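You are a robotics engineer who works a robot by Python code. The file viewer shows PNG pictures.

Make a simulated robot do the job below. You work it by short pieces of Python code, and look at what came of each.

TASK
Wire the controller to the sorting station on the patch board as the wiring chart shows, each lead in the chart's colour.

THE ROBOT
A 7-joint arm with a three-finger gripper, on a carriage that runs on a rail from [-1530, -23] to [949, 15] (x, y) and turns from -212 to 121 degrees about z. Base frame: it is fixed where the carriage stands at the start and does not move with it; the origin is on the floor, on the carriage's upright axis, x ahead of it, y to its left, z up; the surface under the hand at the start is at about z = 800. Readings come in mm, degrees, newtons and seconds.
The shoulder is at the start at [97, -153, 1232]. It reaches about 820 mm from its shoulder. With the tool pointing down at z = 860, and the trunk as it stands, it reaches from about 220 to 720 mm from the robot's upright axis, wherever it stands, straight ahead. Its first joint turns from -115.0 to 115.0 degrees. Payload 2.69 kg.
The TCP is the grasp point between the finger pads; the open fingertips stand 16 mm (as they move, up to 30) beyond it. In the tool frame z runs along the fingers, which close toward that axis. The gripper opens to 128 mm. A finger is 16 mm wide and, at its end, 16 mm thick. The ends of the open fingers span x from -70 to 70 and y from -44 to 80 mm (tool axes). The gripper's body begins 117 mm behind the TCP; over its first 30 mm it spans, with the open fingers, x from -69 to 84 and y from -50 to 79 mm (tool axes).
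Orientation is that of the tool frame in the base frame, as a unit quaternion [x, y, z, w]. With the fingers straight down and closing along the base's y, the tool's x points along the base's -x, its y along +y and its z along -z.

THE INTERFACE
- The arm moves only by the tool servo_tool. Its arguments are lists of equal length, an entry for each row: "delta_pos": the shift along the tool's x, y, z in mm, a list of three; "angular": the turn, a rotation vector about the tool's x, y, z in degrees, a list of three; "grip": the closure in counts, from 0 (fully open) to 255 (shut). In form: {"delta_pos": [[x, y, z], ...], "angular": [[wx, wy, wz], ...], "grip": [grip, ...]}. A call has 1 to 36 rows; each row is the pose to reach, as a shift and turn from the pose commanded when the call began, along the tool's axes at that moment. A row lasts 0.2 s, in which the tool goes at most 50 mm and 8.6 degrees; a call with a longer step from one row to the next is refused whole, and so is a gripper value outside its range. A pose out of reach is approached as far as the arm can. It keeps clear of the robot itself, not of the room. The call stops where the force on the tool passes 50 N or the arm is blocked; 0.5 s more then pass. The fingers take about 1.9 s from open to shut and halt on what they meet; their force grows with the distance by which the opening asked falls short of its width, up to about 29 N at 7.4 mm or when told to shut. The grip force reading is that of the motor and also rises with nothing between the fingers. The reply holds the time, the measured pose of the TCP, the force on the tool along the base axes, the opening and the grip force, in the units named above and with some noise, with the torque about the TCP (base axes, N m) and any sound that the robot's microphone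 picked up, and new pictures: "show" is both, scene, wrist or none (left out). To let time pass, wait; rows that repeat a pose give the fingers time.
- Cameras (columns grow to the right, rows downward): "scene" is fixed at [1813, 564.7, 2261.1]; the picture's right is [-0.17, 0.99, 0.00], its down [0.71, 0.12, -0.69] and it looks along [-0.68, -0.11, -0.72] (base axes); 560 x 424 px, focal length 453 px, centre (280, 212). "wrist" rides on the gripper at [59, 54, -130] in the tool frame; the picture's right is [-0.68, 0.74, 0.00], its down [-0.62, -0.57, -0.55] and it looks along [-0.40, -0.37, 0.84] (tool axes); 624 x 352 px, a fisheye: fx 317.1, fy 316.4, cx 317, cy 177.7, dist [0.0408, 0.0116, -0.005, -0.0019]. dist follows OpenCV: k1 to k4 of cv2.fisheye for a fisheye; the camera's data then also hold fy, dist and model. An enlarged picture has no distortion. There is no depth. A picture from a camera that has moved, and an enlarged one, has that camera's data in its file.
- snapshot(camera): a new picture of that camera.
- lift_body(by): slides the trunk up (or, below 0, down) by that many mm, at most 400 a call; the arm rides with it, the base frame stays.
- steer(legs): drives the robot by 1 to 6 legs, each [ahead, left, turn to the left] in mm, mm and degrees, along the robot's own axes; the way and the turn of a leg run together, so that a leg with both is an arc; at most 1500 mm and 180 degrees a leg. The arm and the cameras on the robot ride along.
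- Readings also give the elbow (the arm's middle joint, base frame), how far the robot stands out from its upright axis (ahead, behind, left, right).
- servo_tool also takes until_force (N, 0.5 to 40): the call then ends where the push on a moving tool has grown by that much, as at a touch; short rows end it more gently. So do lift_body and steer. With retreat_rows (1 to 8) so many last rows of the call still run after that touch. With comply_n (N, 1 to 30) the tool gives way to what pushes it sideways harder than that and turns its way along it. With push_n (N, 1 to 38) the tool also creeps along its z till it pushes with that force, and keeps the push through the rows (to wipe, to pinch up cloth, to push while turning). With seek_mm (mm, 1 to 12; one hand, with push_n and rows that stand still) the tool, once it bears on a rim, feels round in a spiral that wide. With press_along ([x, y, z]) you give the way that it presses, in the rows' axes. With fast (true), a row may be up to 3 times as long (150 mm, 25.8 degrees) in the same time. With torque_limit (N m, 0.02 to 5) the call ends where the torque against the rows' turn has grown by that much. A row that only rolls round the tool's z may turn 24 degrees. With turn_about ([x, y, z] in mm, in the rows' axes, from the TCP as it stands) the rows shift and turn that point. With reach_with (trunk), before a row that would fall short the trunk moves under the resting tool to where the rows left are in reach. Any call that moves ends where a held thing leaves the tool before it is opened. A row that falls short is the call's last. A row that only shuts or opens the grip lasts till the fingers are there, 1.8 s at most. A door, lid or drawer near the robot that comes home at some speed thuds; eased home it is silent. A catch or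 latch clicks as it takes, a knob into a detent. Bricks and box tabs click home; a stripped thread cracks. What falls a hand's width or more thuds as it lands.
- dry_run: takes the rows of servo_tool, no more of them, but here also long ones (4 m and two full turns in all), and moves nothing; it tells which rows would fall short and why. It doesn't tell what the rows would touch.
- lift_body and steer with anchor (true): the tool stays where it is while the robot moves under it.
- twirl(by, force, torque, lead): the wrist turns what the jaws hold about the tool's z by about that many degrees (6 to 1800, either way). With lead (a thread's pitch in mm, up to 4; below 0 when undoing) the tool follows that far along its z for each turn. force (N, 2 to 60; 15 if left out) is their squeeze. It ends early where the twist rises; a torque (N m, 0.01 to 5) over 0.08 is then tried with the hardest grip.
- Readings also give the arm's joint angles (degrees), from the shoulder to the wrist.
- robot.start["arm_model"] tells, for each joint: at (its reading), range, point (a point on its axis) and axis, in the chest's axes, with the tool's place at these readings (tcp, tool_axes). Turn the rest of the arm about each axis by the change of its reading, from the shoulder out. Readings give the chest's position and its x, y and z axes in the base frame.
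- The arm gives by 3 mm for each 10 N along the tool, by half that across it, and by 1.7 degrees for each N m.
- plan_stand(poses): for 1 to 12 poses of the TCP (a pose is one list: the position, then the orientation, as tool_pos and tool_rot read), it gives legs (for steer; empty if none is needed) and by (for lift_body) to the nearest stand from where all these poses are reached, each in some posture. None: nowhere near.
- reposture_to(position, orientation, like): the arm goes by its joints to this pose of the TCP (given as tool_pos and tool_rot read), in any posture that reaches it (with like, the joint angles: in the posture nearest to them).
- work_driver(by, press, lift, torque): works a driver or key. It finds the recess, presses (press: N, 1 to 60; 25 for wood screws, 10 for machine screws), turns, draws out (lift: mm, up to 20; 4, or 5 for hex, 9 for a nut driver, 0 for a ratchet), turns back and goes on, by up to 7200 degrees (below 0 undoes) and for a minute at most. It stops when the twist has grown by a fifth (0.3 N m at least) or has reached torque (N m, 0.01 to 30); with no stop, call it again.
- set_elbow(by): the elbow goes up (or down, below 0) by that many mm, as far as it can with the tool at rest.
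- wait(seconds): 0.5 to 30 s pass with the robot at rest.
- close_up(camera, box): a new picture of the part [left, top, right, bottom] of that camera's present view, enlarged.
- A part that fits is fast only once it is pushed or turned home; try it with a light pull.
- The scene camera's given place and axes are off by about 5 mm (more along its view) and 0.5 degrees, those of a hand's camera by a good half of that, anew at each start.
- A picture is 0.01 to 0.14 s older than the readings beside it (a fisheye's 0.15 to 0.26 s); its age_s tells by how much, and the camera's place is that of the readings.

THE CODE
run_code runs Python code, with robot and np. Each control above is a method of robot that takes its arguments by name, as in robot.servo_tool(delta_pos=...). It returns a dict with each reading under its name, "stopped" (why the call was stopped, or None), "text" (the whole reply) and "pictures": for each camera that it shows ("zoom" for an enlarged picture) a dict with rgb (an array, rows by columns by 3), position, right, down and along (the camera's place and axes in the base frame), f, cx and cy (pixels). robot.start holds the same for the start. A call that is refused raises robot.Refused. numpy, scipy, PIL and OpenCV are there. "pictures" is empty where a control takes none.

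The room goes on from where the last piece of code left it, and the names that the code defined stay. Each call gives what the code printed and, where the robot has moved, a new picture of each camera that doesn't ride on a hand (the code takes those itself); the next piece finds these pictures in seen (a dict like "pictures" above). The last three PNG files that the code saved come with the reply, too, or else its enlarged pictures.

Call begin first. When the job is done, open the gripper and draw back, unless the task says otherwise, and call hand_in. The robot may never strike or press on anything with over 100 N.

Request:
begin()

```text
The code runs in /workdir/runs/start0.
clock: 0.0
tool_pos: [79.2, -496.0, 1142.7]
tool_rot: [0.0, 1.0, 0.0, -0.001]
wrist_force: [-0.9, 0.1, 0.6]
ft_torque: [-0.02, 0.0, -0.01]
grip_width: 128.3
grip_force: 0.1
joint angles: [76.5, 16.4, 18.8, 102.2, -19.1, 69.3, -112.0]
elbow: [87.2, -277.3, 1513.6]
trunk travel left (down, up): [-869.0, 121.0]
robot x, y, heading: [1.8, 3.9, 0.2]
stands out: [1161.0, 1742.0, 219.0, 549.0]
chest position: [-0.2, 0.5, 1251.9]
chest axes: [[1.0, 0.0, 0.0], [0.0, 1.0, 0.0], [0.0, 0.0, 1.0]]
at 0 s; pictures: scene
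```

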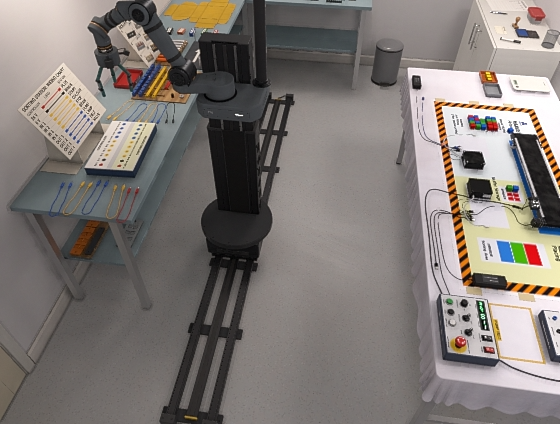

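```python
from PIL import Image
import json
print({k:v for k,v in robot.start.items() if k not in('pictures','text')})
r=robot.close_up(camera='scene',box=[0,50,200,240])
Image.fromarray(r['pictures']['zoom']['rgb']).save('a.png')
r=robot.close_up(camera='scene',box=[10,55,110,165])
Image.fromarray(r['pictures']['zoom']['rgb']).save('b.png')
r=robot.snapshot(camera='wrist')
print(r['text'])
print({k:v for k,v in r['pictures']['wrist'].items() if k!='rgb'})
Image.fromarray(r['pictures']['wrist']['rgb']).save('c.png')
```

```text
{'stopped': None, 'clock': 0.0, 'tool_pos': [79.2, -496.0, 1142.7], 'tool_rot': [0.0, 1.0, 0.0, -0.001], 'wrist_force': [-0.9, 0.1, 0.6], 'ft_torque': [-0.02, 0.0, -0.01], 'grip_width': 128.3, 'grip_force': 0.1, 'joint angles': [76.5, 16.4, 18.8, 102.2, -19.1, 69.3, -112.0], 'elbow': [87.2, -277.3, 1513.6], 'trunk travel left (down, up)': [-869.0, 121.0], 'robot x, y, heading': [1.8, 3.9, 0.2], 'stands out': [1161.0, 1742.0, 219.0, 549.0], 'chest position': [-0.2, 0.5, 1251.9], 'chest axes': [[1.0, 0.0, 0.0], [0.0, 1.0, 0.0], [0.0, 0.0, 1.0]], 'arm_model': {'at': [76.5, 16.39, 18.76, 102.23, -19.07, 69.32, -111.96], 'range': [[-112.0, 112.0], [-135.0, 135.0], [-18.0, 155.0], [2.0, 147.0], [-164.0, 164.0], [-164.0, 164.0], [-172.0, 172.0]], 'point': [[60.0, 0.0, -100.0], [96.7, -152.7, -20.0], [96.7, -152.7, 0.0], [90.3, -278.1, 260.7], [86.2, -360.0, 252.3], [79.3, -495.7, 170.7], [79.3, -495.7, 100.7]], 'axis': [[0.0, 0.0, -1.0], [0.0, 0.0, -1.0], [0.9987, -0.0504, 0.0], [0.9987, -0.0504, 0.0], [-0.0432, -0.8562, -0.5149], [0.8031, -0.324, -0.5001], [0.0, 0.0, -1.0]], 'slides': [False, False, False, False, False, False, False], 'tcp': [79.4, -495.8, -109.3], 'tool_axes': [[-1.0, 0.0002, 0.0], [0.0002, 1.0, 0.0], [0.0, 0.0, -1.0]]}}
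taken
{'position': array([  19.7, -439.9, 1274.3]), 'right': array([ 6.762e-01,  7.368e-01, -3.000e-04]), 'down': array([ 0.616 , -0.5652,  0.5487]), 'along': array([ 0.4041, -0.3712, -0.836 ]), 'f': 317.1, 'cx': 317.0, 'cy': 177.7, 'fy': 316.4, 'dist': array([ 0.0408,  0.0116, -0.005 , -0.0019]), 'model': 'fisheye', 'age_s': 0.224}
at 0 s; pictures: a.png, b.png, c.png
```

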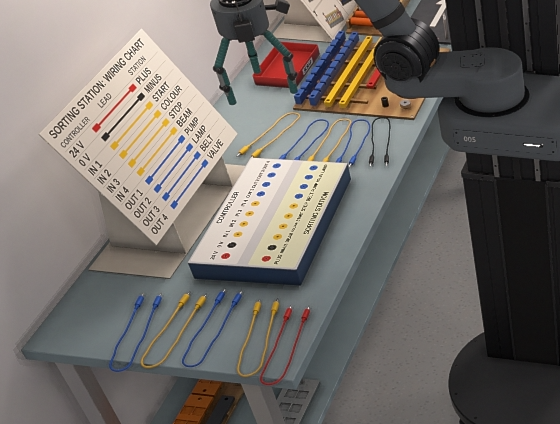

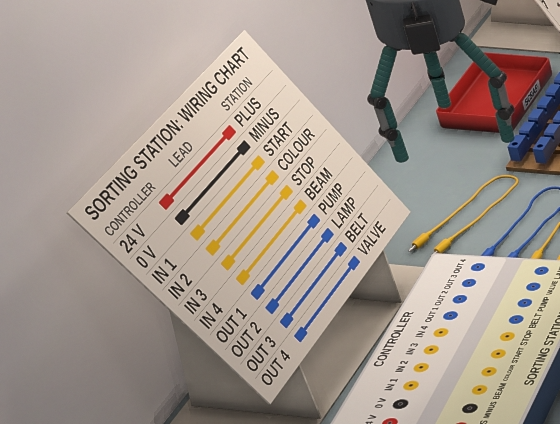

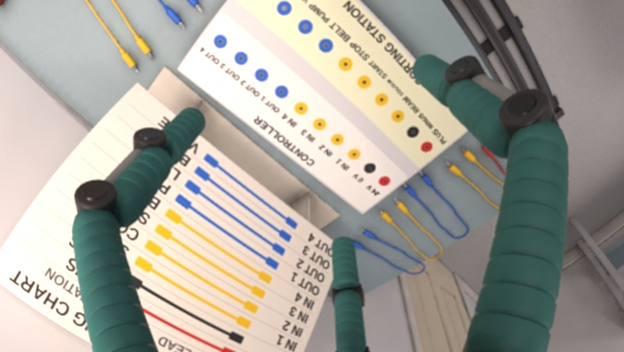

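```python
def save(r,name,cam=None):
    p=r['pictures']
    if cam is None: cam=list(p.keys())[0]
    Image.fromarray(p[cam]['rgb']).save(name)
    return p[cam]
save(robot.close_up(camera='scene',box=[75,110,165,185]),'a.png')
save(robot.close_up(camera='scene',box=[40,165,150,235]),'b.png')
save(robot.close_up(camera='scene',box=[95,85,185,140]),'c.png')
```

```text
at 0 s; pictures: a.png, b.png, c.png
```

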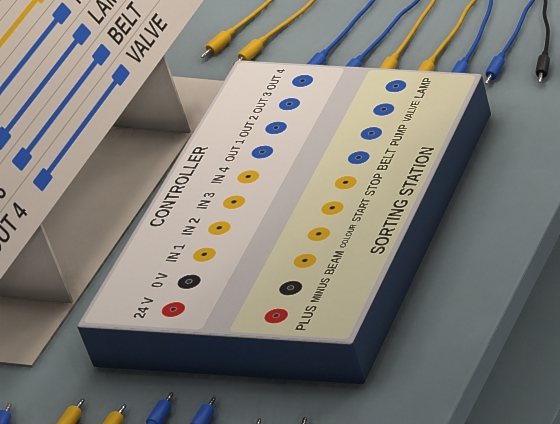

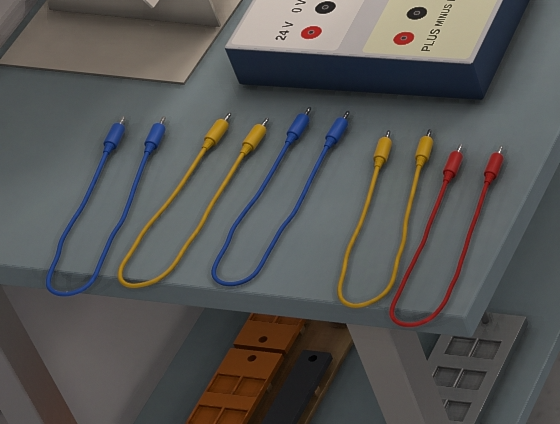

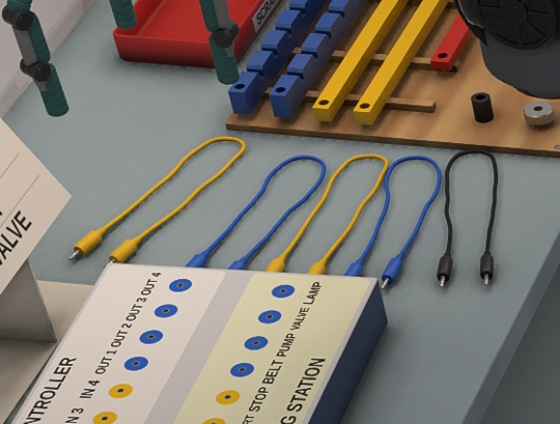

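```python
p=save(robot.close_up(camera='wrist',box=[180,0,480,220]),'a.png')
print({k:v for k,v in p.items() if k!='rgb'},p['rgb'].shape)
save(robot.close_up(camera='wrist',box=[70,0,220,100]),'b.png')
save(robot.close_up(camera='wrist',box=[340,130,520,290]),'c.png')
```

```text
{'position': array([  19.7, -439.9, 1274.3]), 'right': array([ 6.762e-01,  7.368e-01, -3.000e-04]), 'down': array([ 0.616 , -0.5652,  0.5487]), 'along': array([ 0.4041, -0.3712, -0.836 ]), 'f': 554.0, 'cx': 280.5, 'cy': 459.1, 'age_s': 0.224} (624, 624, 3)
at 0 s; pictures: a.png, b.png, c.png
```

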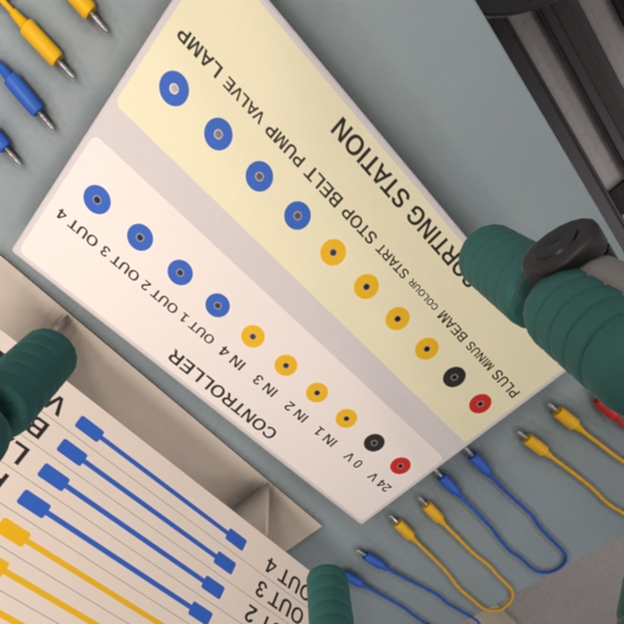

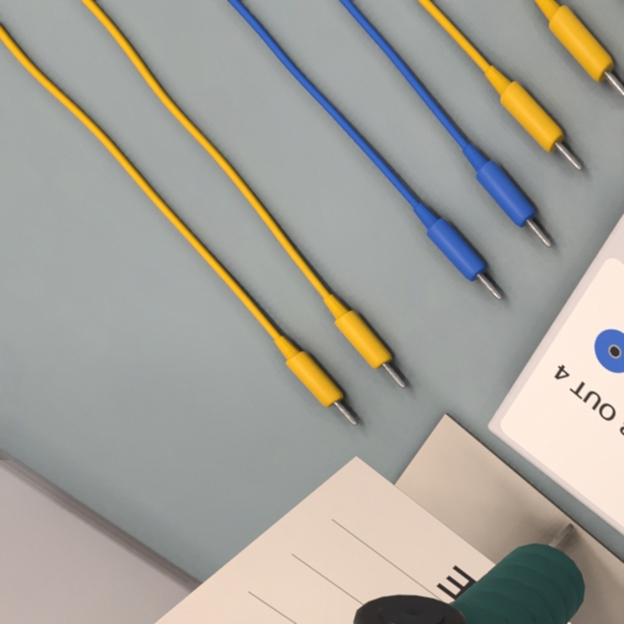

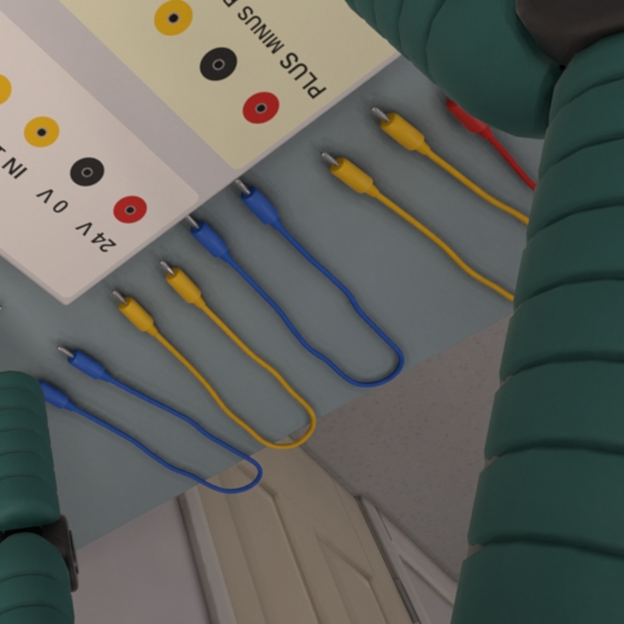

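```python
import cv2, time
from scipy.spatial.transform import Rotation as Rot, Slerp
np.set_printoptions(precision=2,suppress=True,linewidth=160)
S={'last':robot.start,'grip':0}
def upd(r):
    if 'tool_pos' in r: S['last']=r
    return r
def pose():
    r=S['last']; return np.array(r['tool_pos'],float),Rot.from_quat(r['tool_rot']).as_matrix()
def brief(r=None):
    r=r or S['last']
    print('t',r['clock'],'pos',r['tool_pos'],'rot',r['tool_rot'],'F',r['wrist_force'],'w',r['grip_width'],'gf',r['grip_force'],'J',r['joint angles'],'stop',r['stopped'])
def grip(g,n=1,**kw):
    S['grip']=g
    return upd(robot.servo_tool(delta_pos=[[0,0,0]]*n,angular=[[0,0,0]]*n,grip=[g]*n,**kw))
def tile(ims,cols,name):
    h=max(i.shape[0] for i in ims); w=max(i.shape[1] for i in ims)
    rows=(len(ims)+cols-1)//cols
    o=np.zeros((rows*h,cols*w,3),np.uint8)
    for k,i in enumerate(ims):
        o[(k//cols)*h:(k//cols)*h+i.shape[0],(k%cols)*w:(k%cols)*w+i.shape[1]]=i
    Image.fromarray(o).save(name)
ims=[];ims2=[]
for g in (120,180,220,255):
    r=grip(g,2); brief(r)
    ims.append(robot.snapshot(camera='wrist')['pictures']['wrist']['rgb'])
    ims2.append(robot.close_up(camera='scene',box=[75,40,145,105])['pictures']['zoom']['rgb'])
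print(r['text'])
tile(ims,2,'a.png'); tile(ims2,2,'b.png')
```

```text
t 1.4 pos [79.3, -495.9, 1142.7] rot [0.0, 1.0, 0.0, -0.001] F [0.9, 0.2, 0.6] w 67.5 gf 0.0 J [76.5, 16.4, 18.7, 102.2, -19.0, 69.3, -112.0] stop None
t 2.8 pos [79.3, -495.9, 1142.7] rot [0.0, 1.0, 0.0, -0.001] F [-0.6, 0.6, -0.4] w 37.5 gf 0.1 J [76.5, 16.4, 18.7, 102.2, -19.0, 69.3, -112.0] stop None
t 3.8 pos [79.3, -495.9, 1142.7] rot [0.0, 1.0, 0.0, -0.001] F [0.6, -0.5, 0.0] w 17.6 gf 0.2 J [76.5, 16.4, 18.7, 102.2, -19.0, 69.3, -112.0] stop None
t 4.8 pos [79.3, -495.9, 1142.7] rot [0.0, 1.0, 0.0, -0.001] F [-0.6, -0.4, 1.0] w 2.7 gf 29.1 J [76.5, 16.4, 18.7, 102.2, -19.0, 69.3, -112.0] stop None
clock: 4.8
tool_pos: [79.3, -495.9, 1142.7]
tool_rot: [0.0, 1.0, 0.0, -0.001]
wrist_force: [-0.6, -0.4, 1.0]
mean force: [0.09, 0.13, -0.17]
ft_torque: [0.0, -0.05, 0.02]
grip_width: 2.7
grip_force: 29.1
joint angles: [76.5, 16.4, 18.7, 102.2, -19.0, 69.3, -112.0]
elbow: [87.2, -277.3, 1513.6]
joints allow a turn about the tool's z of: [300.0, -70.0]
trunk travel left (down, up): [-869.0, 121.0]
robot x, y, heading: [1.8, 3.9, 0.2]
stands out: [1161.0, 1742.0, 219.0, 549.0]
chest position: [-0.2, 0.5, 1251.9]
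chest axes: [[1.0, 0.0, 0.0], [0.0, 1.0, 0.0], [0.0, 0.0, 1.0]]
at 5 s; pictures: scene, a.png, b.png
```

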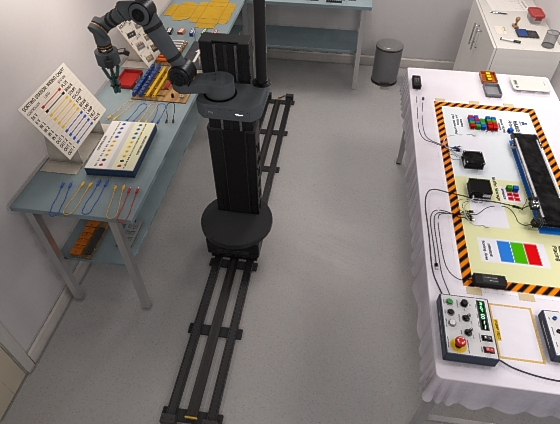

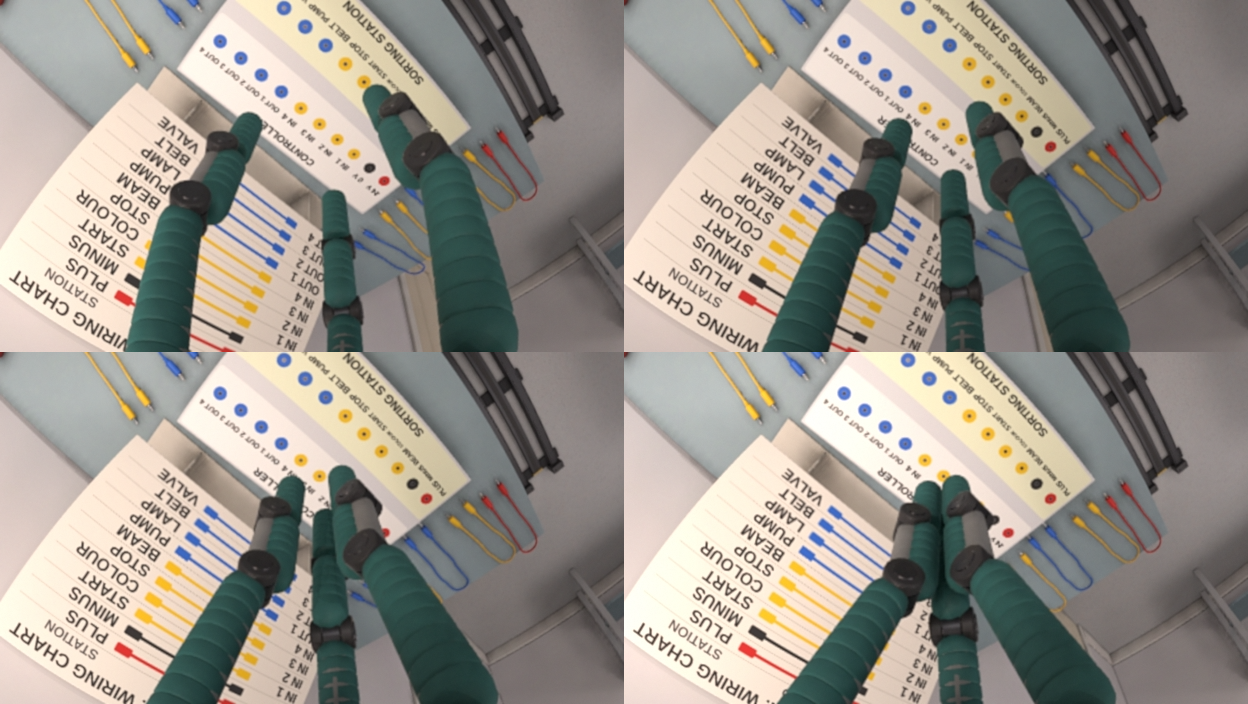

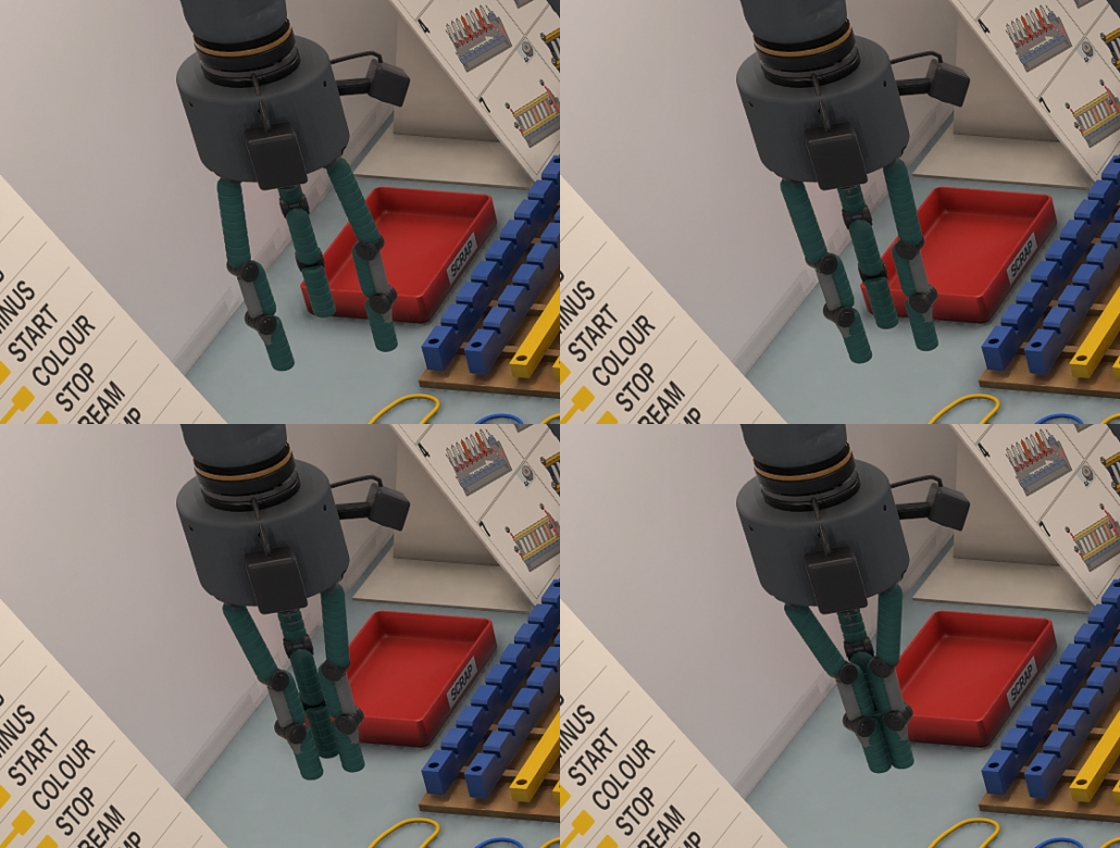

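```python
r=grip(0,2)
def ray(p,u,v):
    x=(u-p['cx'])/p['f']; y=(v-p['cy'])/p.get('fy',p['f'])
    if p.get('model')=='fisheye':
        rd=np.hypot(x,y); th=rd; k=p['dist']
        for _ in range(20):
            th=rd/(1+k[0]*th**2+k[1]*th**4+k[2]*th**6+k[3]*th**8)
        s=np.sin(th)/max(rd,1e-9); d=np.array([x*s,y*s,np.cos(th)])
    else: d=np.array([x,y,1.])
    d=d[0]*np.array(p['right'])+d[1]*np.array(p['down'])+d[2]*np.array(p['along'])
    return np.array(p['position'],float),d/np.linalg.norm(d)
def proj(p,X):
    d=np.array(X,float)-p['position']; c=np.array([d@p['right'],d@p['down'],d@p['along']])
    if p.get('model')=='fisheye':
        rr=np.hypot(c[0],c[1]); th=np.arctan2(rr,c[2]); k=p['dist']
        rd=th*(1+k[0]*th**2+k[1]*th**4+k[2]*th**6+k[3]*th**8)
        return np.array([p['cx']+p['f']*rd*c[0]/rr,p['cy']+p['fy']*rd*c[1]/rr])
    return np.array([p['cx']+p['f']*c[0]/c[2],p['cy']+p.get('fy',p['f'])*c[1]/c[2]])
def tri(rays):
    A=np.zeros((3,3));b=np.zeros(3)
    for o,d in rays:
        M=np.eye(3)-np.outer(d,d);A+=M;b+=M@o
    X=np.linalg.solve(A,b)
    return X,[round(float(np.linalg.norm(np.cross(X-o,d))),2) for o,d in rays]
def onz(p,u,v,z):
    o,d=ray(p,u,v); return o+d*(z-o[2])/d[2]
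ps=robot.close_up(camera='scene',box=[75,110,165,185])['pictures']['zoom']
pw=robot.close_up(camera='wrist',box=[180,0,480,220])['pictures']['zoom']
for n,a,b in [('C0',(173,310),(400,466)),('S0',(276,316),(480,404)),('C9',(302,80),(97,199)),('S9',(396,86),(174,89)),('cornerC0',(78,327),(362,523)),('cornerC9',(238,62),(13,247))]:
    print(n,tri([ray(ps,*a),ray(pw,*b)]))
pb=robot.close_up(camera='scene',box=[10,55,110,165])['pictures']['zoom']
pw0=robot.snapshot(camera='wrist')['pictures']['wrist']
print('chart bottom -x',tri([ray(pb,410,213),ray(pw0,138,83)]))
print('chart top -x',tri([ray(pb,245,30),ray(pw0,0,247)]))
print('chart bottom +x',tri([ray(pb,271,404),ray(pw0,335,240)]))
ps2=robot.close_up(camera='scene',box=[95,85,185,140])['pictures']['zoom']
pw2=robot.close_up(camera='wrist',box=[70,0,220,100])['pictures']['zoom']
print('pin tip',tri([ray(ps2,70,260),ray(pw2,357,422)]))
print('body front',tri([ray(ps2,81,250),ray(pw2,335,400)]))
print('body rear',tri([ray(ps2,96,237),ray(pw2,297,357)]))
sc=robot.snapshot(camera='scene')['pictures']['scene']
for u,v in [(8,207),(139,222),(243,5)]: print('table',onz(sc,u,v,800))
```

```text
C0 (array([ 311.48, -556.5 ,  843.24]), [2.76, 2.76])
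S0 (array([ 304.78, -466.36,  844.2 ]), [2.88, 2.88])
C9 (array([ -21.88, -580.99,  843.07]), [3.34, 3.34])
S9 (array([ -27.85, -490.83,  843.57]), [2.95, 2.95])
cornerC0 (array([ 344.  , -627.01,  841.22]), [3.2, 3.2])
cornerC9 (array([ -45.27, -656.5 ,  837.78]), [3.43, 3.43])
chart bottom -x (array([ -70.9 , -690.92,  884.63]), [2.47, 2.47])
chart top -x (array([ -80.74, -849.09, 1123.4 ]), [15.11, 15.11])
chart bottom +x (array([ 335.25, -689.41,  873.5 ]), [5.22, 5.22])
pin tip (array([-101.63, -731.07,  795.07]), [3.13, 3.13])
body front (array([-114.89, -726.81,  797.49]), [2.32, 2.32])
body rear (array([-139.81, -723.74,  794.62]), [3.01, 3.01])
table [ 609.41 -881.08  800.  ]
table [ 598.71 -263.87  800.  ]
table [-1749.89  -330.34   800.  ]
at 7 s; pictures: scene, 027_zoom.png, 029_zoom.png, 030_zoom.png
```

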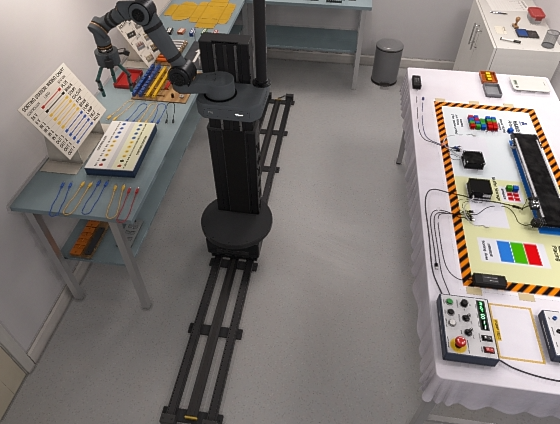

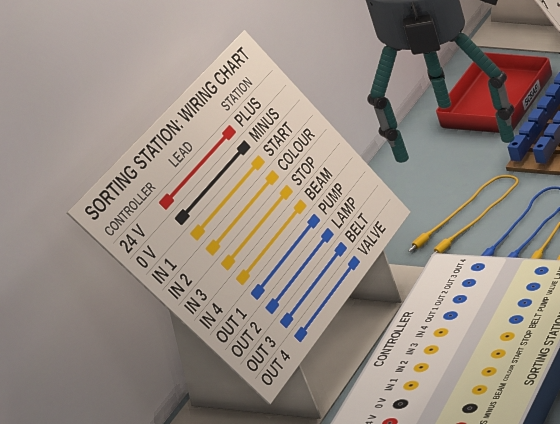

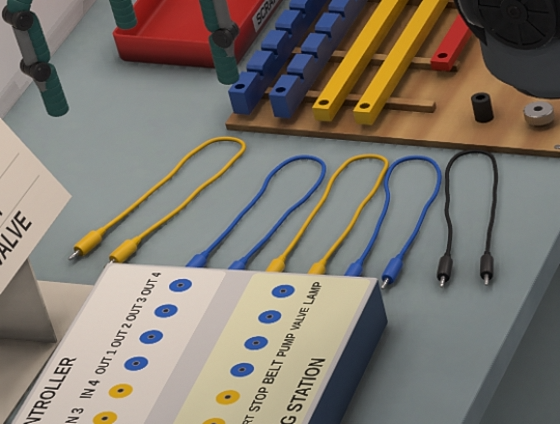

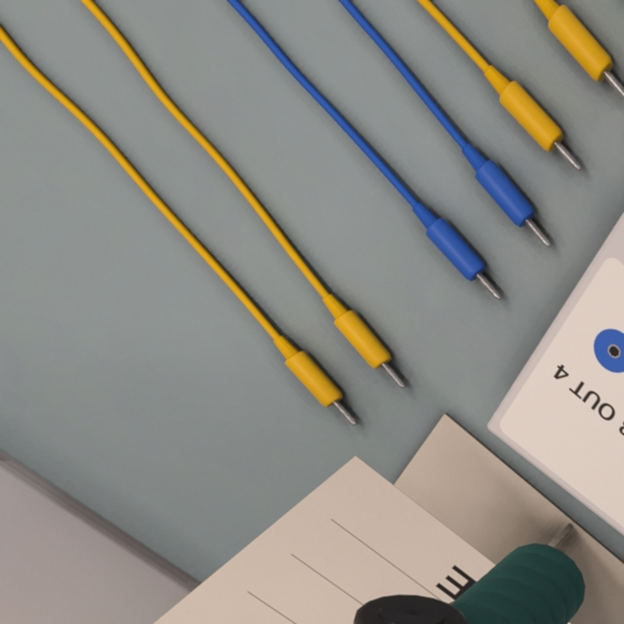

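```python
AM=robot.start['arm_model']
AT=np.array(AM['at']);PT=np.array(AM['point'],float);AX=np.array(AM['axis'],float);AX/=np.linalg.norm(AX,axis=1)[:,None]
RNG=np.array(AM['range']);TCP0=np.array(AM['tcp']);R0=np.array(AM['tool_axes']).T
def rotm(ax,deg):
    a=np.radians(deg);K=np.array([[0,-ax[2],ax[1]],[ax[2],0,-ax[0]],[-ax[1],ax[0],0]])
    return np.eye(3)+np.sin(a)*K+(1-np.cos(a))*K@K
def fk(q,chest=None,full=False):
    R=np.eye(3);t=np.zeros(3)
    if chest is not None: t,R=chest
    pts=[];axs=[]
    for i in range(7):
        pts.append(R@PT[i]+t);axs.append(R@AX[i])
        Ri=rotm(AX[i],q[i]-AT[i]); t=R@(PT[i]-Ri@PT[i])+t; R=R@Ri
    if full: return R@TCP0+t,R@R0,np.array(pts),np.array(axs)
    return R@TCP0+t,R@R0
def chest_now():
    r=S['last'];return np.array(r['chest position'],float),np.array(r['chest axes'],float).T
def ik(p,R,q0,chest,it=80):
    q=np.array(q0,float)
    for _ in range(it):
        pp,RR,pts,axs=fk(q,chest,True)
        e=np.r_[p-pp,200*Rot.from_matrix(R@RR.T).as_rotvec()]
        J=np.vstack([np.cross(axs,pp-pts).T,200*axs.T])
        dq=np.degrees(J.T@np.linalg.solve(J@J.T+100*np.eye(6),e))
        m=np.abs(dq).max()
        if m>15:dq*=15/m
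        q=np.clip(q+dq,RNG[:,0]+1,RNG[:,1]-1)
        if np.linalg.norm(e)<0.2:break
    return q,np.linalg.norm(e)
print(fk(S['last']['joint angles'],chest_now()))
print(fk(np.zeros(7),None,True))
def unit(v): v=np.array(v,float);return v/np.linalg.norm(v)
TA=np.array([np.cos(np.radians(330)),np.sin(np.radians(330)),0]); TT=np.array([0,1.,0])
def Rgrasp(a,u,phi,t=TA):
    a=unit(a);u=unit(np.array(u)-a*(np.array(u)@a));ph=np.radians(phi)
    z=np.cos(ph)*a-np.sin(ph)*u; tw=np.sin(ph)*a+np.cos(ph)*u
    W=np.c_[tw,np.cross(z,tw),z]; T=np.c_[t,np.cross([0,0,1],t),[0,0,1]]
    return W@T.T
def chest_at(x,h,z=1252): return np.array([x,0.0153*x,z]),rotm([0,0,1],h)
rs=np.random.RandomState(0)
def sols(p,R,chest,n=25):
    out=[]
    for _ in range(n):
        q,e=ik(np.array(p,float),R,rs.uniform(RNG[:,0],RNG[:,1])*0.8,chest,50)
        if e<1: out.append(q)
    out.sort(key=lambda q:-np.min(np.minimum(q-RNG[:,0],RNG[:,1]-q)))
    return out
for tn,t in (('A',TA),('T',TT)):
  for n,p,a,u,cx in [('pick-x',[-130,-550,810],[1,0,0],[0,0,1],-200),('pick+x',[420,-550,810],[-1,0,0],[0,0,1],450),('insC',[150,-570,870],[0,0,-1],[-1,0,0],50),('insS',[150,-480,870],[0,0,-1],[0,1,0],50),('insC+',[150,-570,870],[0,0,-1],[1,0,0],250)]:
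    s=sols(p,Rgrasp(a,u,35,t),chest_at(cx,-90,1150),12)
    print(tn,n,len(s),[q.round(0) for q in s[:3]])
```

```text
(array([  79.39, -495.7 , 1143.07]), array([[-1.,  0.,  0.],
       [ 0.,  1., -0.],
       [-0., -0., -1.]]))
(array([217.01,  -0.18, 800.35]), array([[ 1., -0.,  0.],
       [ 0.,  1., -0.],
       [-0.,  0.,  1.]]), array([[  60.  ,    0.  , -100.  ],
       [ 217.05,    0.04,  -20.  ],
       [ 217.05,    0.04,    0.  ],
       [ 252.1 ,   -0.03,  287.23],
       [ 217.08,    0.  ,  361.85],
       [ 217.09,   -0.05,  520.35],
       [ 217.09,   -0.06,  590.35]]), array([[ 0.  ,  0.  , -1.  ],
       [ 0.  ,  0.  , -1.  ],
       [-0.  ,  1.  ,  0.  ],
       [-0.  ,  1.  ,  0.  ],
       [-0.  ,  0.  ,  1.  ],
       [ 0.  ,  0.87,  0.5 ],
       [ 0.  , -0.  ,  1.  ]]))
A pick-x 5 [array([-19.,  51.,  77.,  83.,  27.,  79.,  26.]), array([ 41., -32.,  75.,  92.,  54.,  68.,  26.]), array([  -1.,   28.,   75.,   93., -103.,  -72., -118.])]
A pick+x 8 [array([-50.,  39.,  78.,  81., -86.,  72., -14.]), array([-23.,   1.,  76.,  90., -80.,  72.,  -5.]), array([ 38., -77.,  91.,  44., -74., 106., -38.])]
A insC 11 [array([ -35.,   56.,   56.,   92., -122.,  -63.,   84.]), array([  27.,  -29.,   52.,  105., -106.,  -47.,   79.]), array([  25.,  -26.,   52.,  106.,   50.,   47., -126.])]
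A insS 4 [array([ 34., -90.,  43., 144.,  60., -46.,  51.]), array([  31.,  -86.,   43.,  146., -146.,   48., -151.]), array([ -73.,   86.,   43.,  146.,  156.,   51., -167.])]
A insC+ 6 [array([-77.,  88.,  70.,  58., -61.,  63., 120.]), array([-16.,  13.,  51., 108., 132., -48.,   9.]), array([-53.,  62.,  58.,  87., -69.,  51., 142.])]
T pick-x 10 [array([-40.,  75.,  84.,  62.,  15.,  93., -90.]), array([ 47., -40.,  76.,  89.,  55.,  68., -91.]), array([ 12.,   9.,  74.,  97., -97., -69., 119.])]
T pick+x 8 [array([  -6.,  -22.,   76.,   87.,  -75.,   75., -127.]), array([  19.,  -55.,   81.,   71.,  -69.,   87., -139.]), array([ -65.,   58.,   82.,   68.,  -86.,   75., -144.])]
T insC 9 [array([-19.,  36.,  53., 102.,  33.,  56., 108.]), array([  68.,  -79.,   64.,   72., -116.,  -57.,   -9.]), array([  27.,  -29.,   52.,  105., -106.,  -47.,  -40.])]
T insS 6 [array([  68., -119.,   47.,  121.,   76.,  -33., -101.]), array([  52., -106.,   45.,  131., -131.,   38.,   74.]), array([  49., -103.,   44.,  134.,   67.,  -39.,  -83.])]
T insC+ 8 [array([-47.,  54.,  56.,  92., -70.,  49.,  27.]), array([ 31., -52.,  56.,  94., -59.,  62.,  37.]), array([-63.,  73.,  62.,  77., -65.,  54.,  14.])]
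at 7 s; pictures: none, as the robot has not moved
```

```python
def rows_for(wps,step=25,astep=6,ease=True):
    p0,R0_=pose(); P=[];Rs=[];pp,RR=p0,R0_
    for p,R in wps:
        p=pp if p is None else np.array(p,float); R=RR if R is None else R
        rv=Rot.from_matrix(RR.T@R).as_rotvec()
        n=max(1,int(np.ceil(max(np.linalg.norm(p-pp)/step,np.degrees(np.linalg.norm(rv))/astep))))
        for k in range(1,n+1):
            s=k/n; P.append(pp+(p-pp)*s); Rs.append(RR@Rot.from_rotvec(rv*s).as_matrix())
        pp,RR=p,R
    return P,Rs
def rel(P,Rs,p0,R0_):
    return [list(map(float,R0_.T@(p-p0))) for p in P],[list(map(float,np.degrees(Rot.from_matrix(R0_.T@R).as_rotvec()))) for R in Rs]
def path(wps,step=25,astep=6,g=None,**kw):
    if g is not None:S['grip']=g
    P,Rs=rows_for(wps,step,astep)
    i=0
    while i<len(P):
        p0,R0_=pose()
        n=min(len(P)-i,36)
        while np.degrees(np.linalg.norm(Rot.from_matrix(R0_.T@Rs[i+n-1]).as_rotvec()))>150 or any(np.degrees(np.linalg.norm(Rot.from_matrix(R0_.T@Rs[i+k]).as_rotvec()))>150 for k in range(n)): n-=1
        d,a=rel(P[i:i+n],Rs[i:i+n],p0,R0_)
        r=upd(robot.servo_tool(delta_pos=d,angular=a,grip=[S['grip']]*n,**kw))
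        i+=n
        if r['stopped']: print('STOP:',r['stopped']); return r
        e=np.linalg.norm(pose()[0]-P[i-1])
        if e>8: print('OFF by',e,r['text']); r['stopped']='off'; return r
    return r
def mv(p=None,R=None,**kw): return path([(p,R)],**kw)
def dry(wps,step=50,astep=15):
    P,Rs=rows_for(wps,step,astep); d,a=rel(P,Rs,*pose())
    return robot.dry_run(delta_pos=d,angular=a,grip=[S['grip']]*len(d))['text']
r=upd(robot.steer(legs=[[0,0,-90]],anchor=True)); print(r['text'])
```

```text
clock: 19.8
tool_pos: [88.6, -494.6, 1143.8]
tool_rot: [-0.007, 1.0, -0.001, -0.001]
wrist_force: [0.4, -0.2, -0.7]
ft_torque: [0.01, -0.01, 0.01]
grip_width: 128.0
grip_force: 0.2
joint angles: [4.6, -23.0, 9.8, 115.5, -17.4, 64.0, -88.7]
elbow: [17.8, -295.0, 1530.0]
trunk travel left (down, up): [-869.0, 121.0]
robot x, y, heading: [1.6, 0.5, -88.9]
stands out: [547.0, 219.0, 1160.0, 1741.0]
chest position: [-0.0, 0.5, 1251.9]
chest axes: [[0.0192, -0.9998, 0.0], [0.9998, 0.0192, -0.0002], [0.0002, 0.0, 1.0]]
at 20 s; pictures: scene
```

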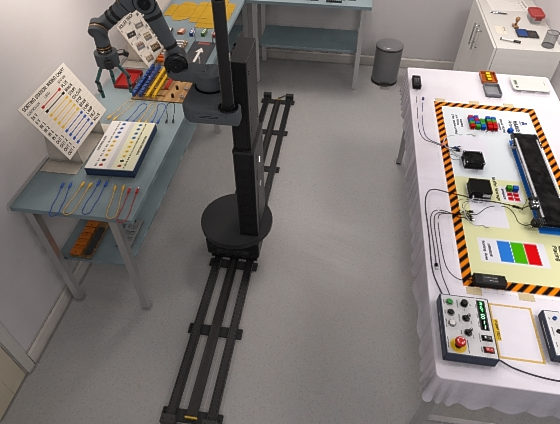

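```python
def Rdown(yaw=0): return rotm([0,0,1],yaw)@np.diag([-1.,1,-1])
def wz(box):
    p=robot.close_up(camera='wrist',box=[int(round(b)) for b in box])['pictures']['zoom']; p['tool']=pose(); return p
def ws():
    p=robot.snapshot(camera='wrist')['pictures']['wrist']; p['tool']=pose(); return p
def sz(box): return robot.close_up(camera='scene',box=[int(round(b)) for b in box])['pictures']['zoom']
def sv(p,n): Image.fromarray(p['rgb']).save(n)
r=mv([150,-520,980],Rdown(0)); brief()
upd(robot.wait(seconds=0.5))
p=ws(); sv(p,'a.png')
z=wz([250,40,354,144]); sv(z,'b.png'); print(z['f'],z['rgb'].shape)
z=wz([130,70,234,174]); sv(z,'c.png')
```

```text
t 22.0 pos [154.1, -521.8, 977.7] rot [-0.002, 1.0, 0.001, 0.002] F [-1.2, 0.1, 0.3] w 128.0 gf 0.0 J [-1.0, -23.5, 38.5, 116.3, -6.9, 29.1, -72.5] stop None
1730.7 (624, 624, 3)
at 23 s; pictures: scene, a.png, b.png, c.png
```

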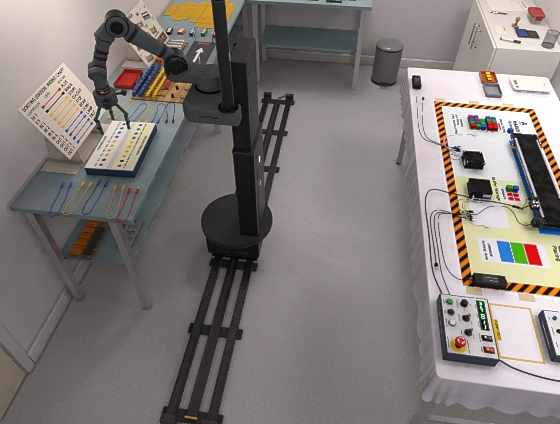

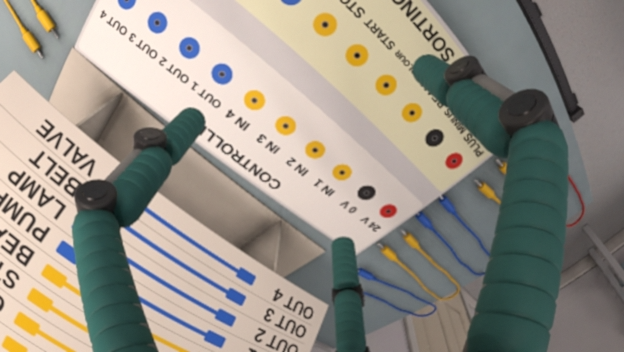

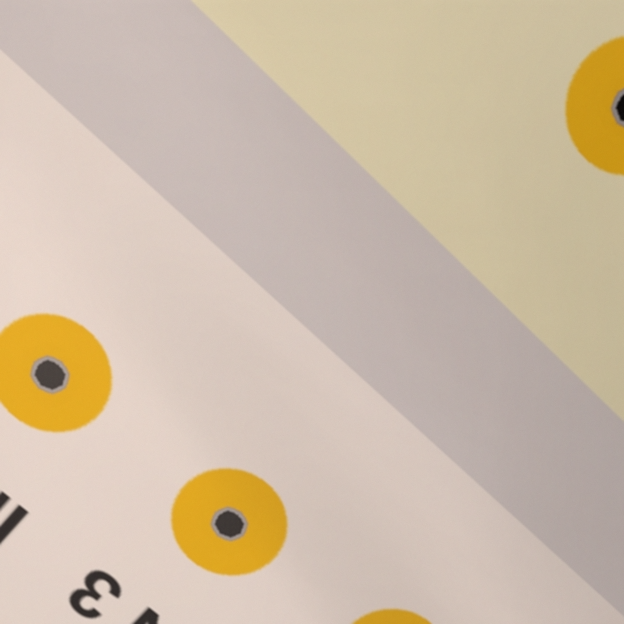

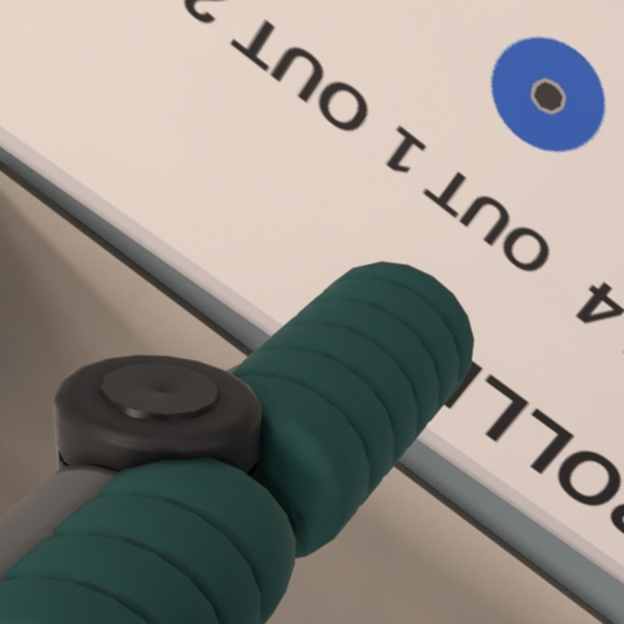

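```python
def projN(p,X):
    d=X-p['position']; c=np.stack([d@p['right'],d@p['down'],d@p['along']],-1)
    if p.get('model')=='fisheye':
        rr=np.hypot(c[...,0],c[...,1])+1e-9; th=np.arctan2(rr,c[...,2]); k=p['dist']
        rd=th*(1+k[0]*th**2+k[1]*th**4+k[2]*th**6+k[3]*th**8)
        return np.stack([p['cx']+p['f']*rd*c[...,0]/rr,p['cy']+p['fy']*rd*c[...,1]/rr],-1)
    zz=np.where(c[...,2]>1e-3,c[...,2],1e-3)
    return np.stack([p['cx']+p['f']*c[...,0]/zz,p['cy']+p.get('fy',p['f'])*c[...,1]/zz],-1)
def ortho(p,z,x0,x1,y0,y1,res):
    xs=np.arange(x0,x1,res);ys=np.arange(y1,y0,-res)
    X=np.stack(np.broadcast_arrays(xs[None,:],ys[:,None],np.full((1,1),float(z))),-1)
    uv=projN(p,X).astype(np.float32)-0.5
    return cv2.remap(p['rgb'],uv[...,0],uv[...,1],cv2.INTER_CUBIC)
C0=np.array([311.5,-556.5,843]);C9=np.array([-21.9,-581,843]);S0=np.array([304.8,-466.4,843]);S9=np.array([-27.9,-490.8,843])
SOCK={f'C{i}':C0+(C9-C0)*i/9 for i in range(10)};SOCK.update({f'S{i}':S0+(S9-S0)*i/9 for i in range(10)})
def zoom_at(X,half=30,p=None):
    p=p or ws(); u,v=proj(p,X)
    if not(half*0.4<u<624-half*0.4 and half*0.4<v<352-half*0.4): return None
    u=np.clip(u,half,624-half);v=np.clip(v,half,352-half)
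    return wz([u-half,v-half,u+half,v+half])
def find_disc(z,X,dbg=None):
    res=0.2;H=20
    o=ortho(z,X[2],X[0]-H,X[0]+H,X[1]-H,X[1]+H,res)
    hsv=cv2.cvtColor(o,cv2.COLOR_RGB2HSV).astype(int)
    m=((hsv[...,1]>120)|(hsv[...,2]<90)).astype(np.uint8)
    m[o.sum(2)==0]=0
    cs,_=cv2.findContours(m,cv2.RETR_EXTERNAL,cv2.CHAIN_APPROX_NONE)
    best=None
    for c in cs:
        A=cv2.contourArea(c)*res*res
        if 200<A<400 and len(c)>20:
            (cx,cy),(a,b),_=cv2.fitEllipse(c)
            rr=np.hypot(c[:,0,0]-cx,c[:,0,1]-cy)*res
            if rr.std()<0.25: best=(np.array([X[0]-H+cx*res,X[1]+H-cy*res,X[2]]),rr.mean())
    return best
OBS=[];VIEWS=[]
def observe():
    upd(robot.wait(seconds=0.5)); p=ws(); VIEWS.append(p); n=0;out=[]
    for k,X in SOCK.items():
        z=zoom_at(X,32,p)
        if z is None: continue
        b=find_disc(z,X)
        if b is None: continue
        o,d=ray(z,*proj(z,b[0]))
        dc=np.array([d@z['right'],d@z['down'],d@z['along']])
        OBS.append((len(VIEWS)-1,k,dc)); out.append((k,(b[0]-X)[:2].round(1).tolist(),round(b[1],1)))
    print(out)
t0=time.time();observe();print(time.time()-t0)
r=mv([150,-520,980],Rdown(0)); brief()
r=mv([150,-500,930],Rdown(45)); brief(); observe()
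```

```text
[('C0', [-1.3, 0.3], np.float64(9.5)), ('C1', [-1.2, 0.3], np.float64(9.4)), ('C2', [-1.2, 0.2], np.float64(9.5)), ('C3', [-1.2, 0.2], np.float64(9.5)), ('C4', [-1.2, 0.2], np.float64(9.5)), ('C5', [-1.1, 0.2], np.float64(9.6)), ('C6', [-1.2, 0.1], np.float64(9.4)), ('C7', [-1.1, 0.1], np.float64(9.4)), ('C8', [-1.1, 0.1], np.float64(9.3)), ('S0', [-0.9, 0.2], np.float64(9.6)), ('S1', [-1.0, 0.2], np.float64(9.4)), ('S2', [-1.1, 0.1], np.float64(9.6)), ('S3', [-1.2, 0.1], np.float64(9.6)), ('S4', [-1.3, 0.1], np.float64(9.6)), ('S5', [-1.4, 0.1], np.float64(9.6))]
23.51505184173584
t 23.7 pos [149.0, -519.1, 980.9] rot [0.003, 1.0, 0.0, -0.003] F [0.2, -0.5, -0.5] w 128.0 gf 0.0 J [-1.0, -23.3, 37.6, 117.2, -8.0, 29.2, -71.2] stop None
t 25.6 pos [146.7, -498.3, 930.3] rot [-0.385, 0.923, 0.0, 0.0] F [0.4, 0.0, 0.1] w 128.0 gf 0.0 J [4.4, -32.3, 45.6, 120.1, -4.3, 16.6, -110.4] stop None
[('C0', [-3.5, 2.3], np.float64(9.4)), ('C1', [-3.1, 2.4], np.float64(9.3)), ('C2', [-2.8, 2.4], np.float64(9.5)), ('C3', [-2.5, 2.5], np.float64(9.5)), ('C4', [-2.3, 2.5], np.float64(9.5)), ('C5', [-2.1, 2.6], np.float64(9.5)), ('C6', [-2.1, 2.6], np.float64(9.4)), ('S1', [-2.7, 1.9], np.float64(9.4)), ('S2', [-2.5, 2.0], np.float64(9.6)), ('S3', [-2.3, 2.1], np.float64(9.5)), ('S4', [-2.2, 2.2], np.float64(9.6)), ('S5', [-2.1, 2.4], np.float64(9.6)), ('S6', [-2.2, 2.4], np.float64(9.4))]
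at 26 s; pictures: scene, 073_zoom.png, 074_zoom.png, 075_zoom.png
```

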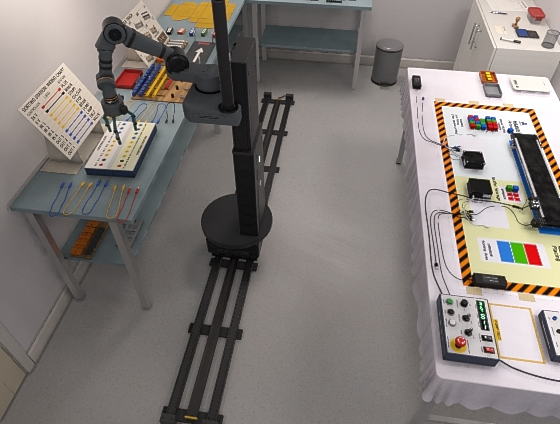

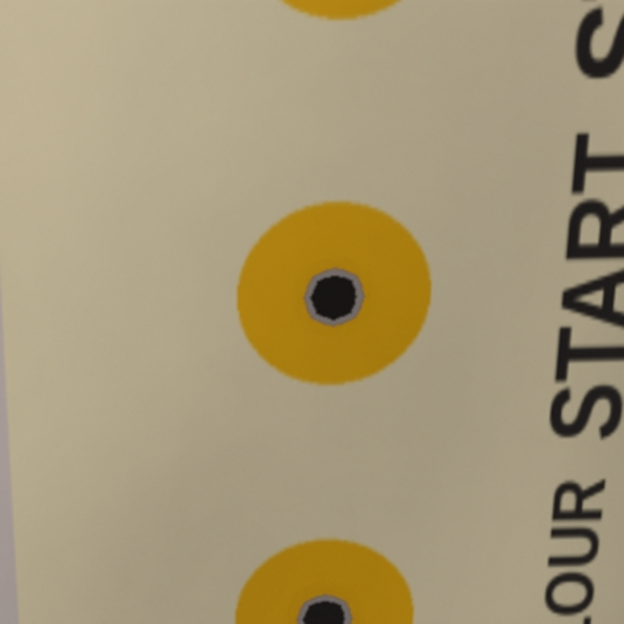

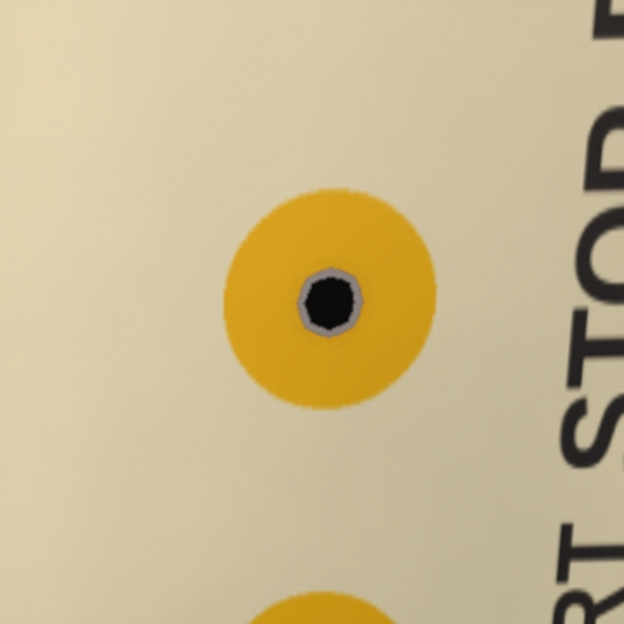

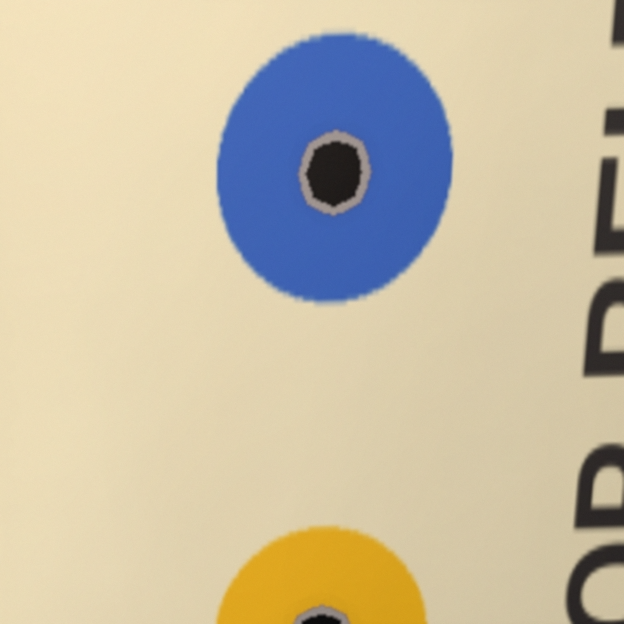

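```python
def err(p,R):
    pp,RR=pose(); return (pp-np.array(p)).round(1),np.degrees(Rot.from_matrix(RR@R.T).as_rotvec()).round(2)
print([ (v['tool'][0]) for v in VIEWS])
def observe(keys=None):
    upd(robot.wait(seconds=0.5)); p=ws(); VIEWS.append(p); n=0;out=[]
    for k,X in SOCK.items():
        if keys and k not in keys: continue
        z=zoom_at(X,32,p)
        if z is None: continue
        b=find_disc(z,X)
        if b is None: continue
        o,d=ray(z,*proj(z,b[0]))
        dc=np.array([d@z['right'],d@z['down'],d@z['along']])
        OBS.append((len(VIEWS)-1,k,dc)); out.append((k,(b[0]-X)[:2].round(1).tolist()))
    print(out)
KEYS=['C0','C2','C4','C6','C9','S0','S3','S5','S7','S9']
for p,R in [([150,-500,930],Rdown(-45)),([100,-500,930],Rdown(-120)),([100,-500,930],Rdown(-200))]:
    if p[0]==100 and R[0,0]>0.9: pass
    r=mv(p,R); print(err(p,R)); upd(robot.wait(seconds=0.5)); print(err(p,R),S['last']['joint angles'])
    r=mv(p,R); print(err(p,R));observe(KEYS); print(err(p,R))
sv(VIEWS[-1],'a.png')
```

```text
[array([ 154.2, -521.8,  977.7]), array([ 146.7, -498.5,  930.5])]
(array([ 1.8, -0.7,  1.6]), array([-0.15, -0.06,  0.08]))
(array([ 0.9,  0.5, -0.3]), array([-0.04, -0.11,  0.08])) [-5.5, -18.4, 45.0, 122.6, -3.6, 14.3, -23.7]
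(array([ 0. , -0.4,  0. ]), array([-0.04, -0.11,  0.08]))
[('C0', [-3.3, -2.0]), ('C2', [-3.2, -1.8]), ('C4', [-3.0, -1.6]), ('C6', [-2.5, -1.3]), ('S3', [-3.1, -2.3]), ('S5', [-3.0, -2.2]), ('S7', [-2.8, -2.1]), ('S9', [-2.4, -2.1])]
(array([-0.1, -0.4,  0. ]), array([-0.04, -0.11,  0.08]))
(array([-0.7, -0.6, -0.5]), array([-0.1 , -0.06, -0.41]))
(array([-0.6, -0.7, -0.5]), array([-0.16,  0.04, -0.25])) [-10.4, -1.6, 43.9, 127.5, -2.6, 9.9, 41.1]
(array([0.9, 0.3, 0.9]), array([-0.16,  0.04,  0.26]))
[('C6', [-7.9, -0.3]), ('S5', [-8.3, -0.6]), ('S7', [-8.1, -0.6]), ('S9', [-7.6, -0.6])]
(array([1. , 0.4, 0.8]), array([-0.16,  0.04,  0.26]))
(array([-0.1, -1.4,  0.8]), array([ 0.3 , -0.29, -0.04]))
(array([-0.1, -1.4,  0.8]), array([ 0.3 , -0.29, -0.04])) [-22.1, 16.3, 44.1, 125.8, -1.5, 12.1, 112.5]
(array([ 1.5,  0.3, -0.3]), array([-0.21,  0.15, -0.04]))
[('C6', [-8.2, 3.3]), ('S0', [-8.1, 3.0]), ('S3', [-8.2, 3.0]), ('S5', [-8.2, 3.1]), ('S7', [-8.3, 3.1]), ('S9', [-8.4, 3.2])]
(array([ 1.3, -0.1, -0.5]), array([-0.21,  0.15, -0.04]))
at 41 s; pictures: scene, a.png
```

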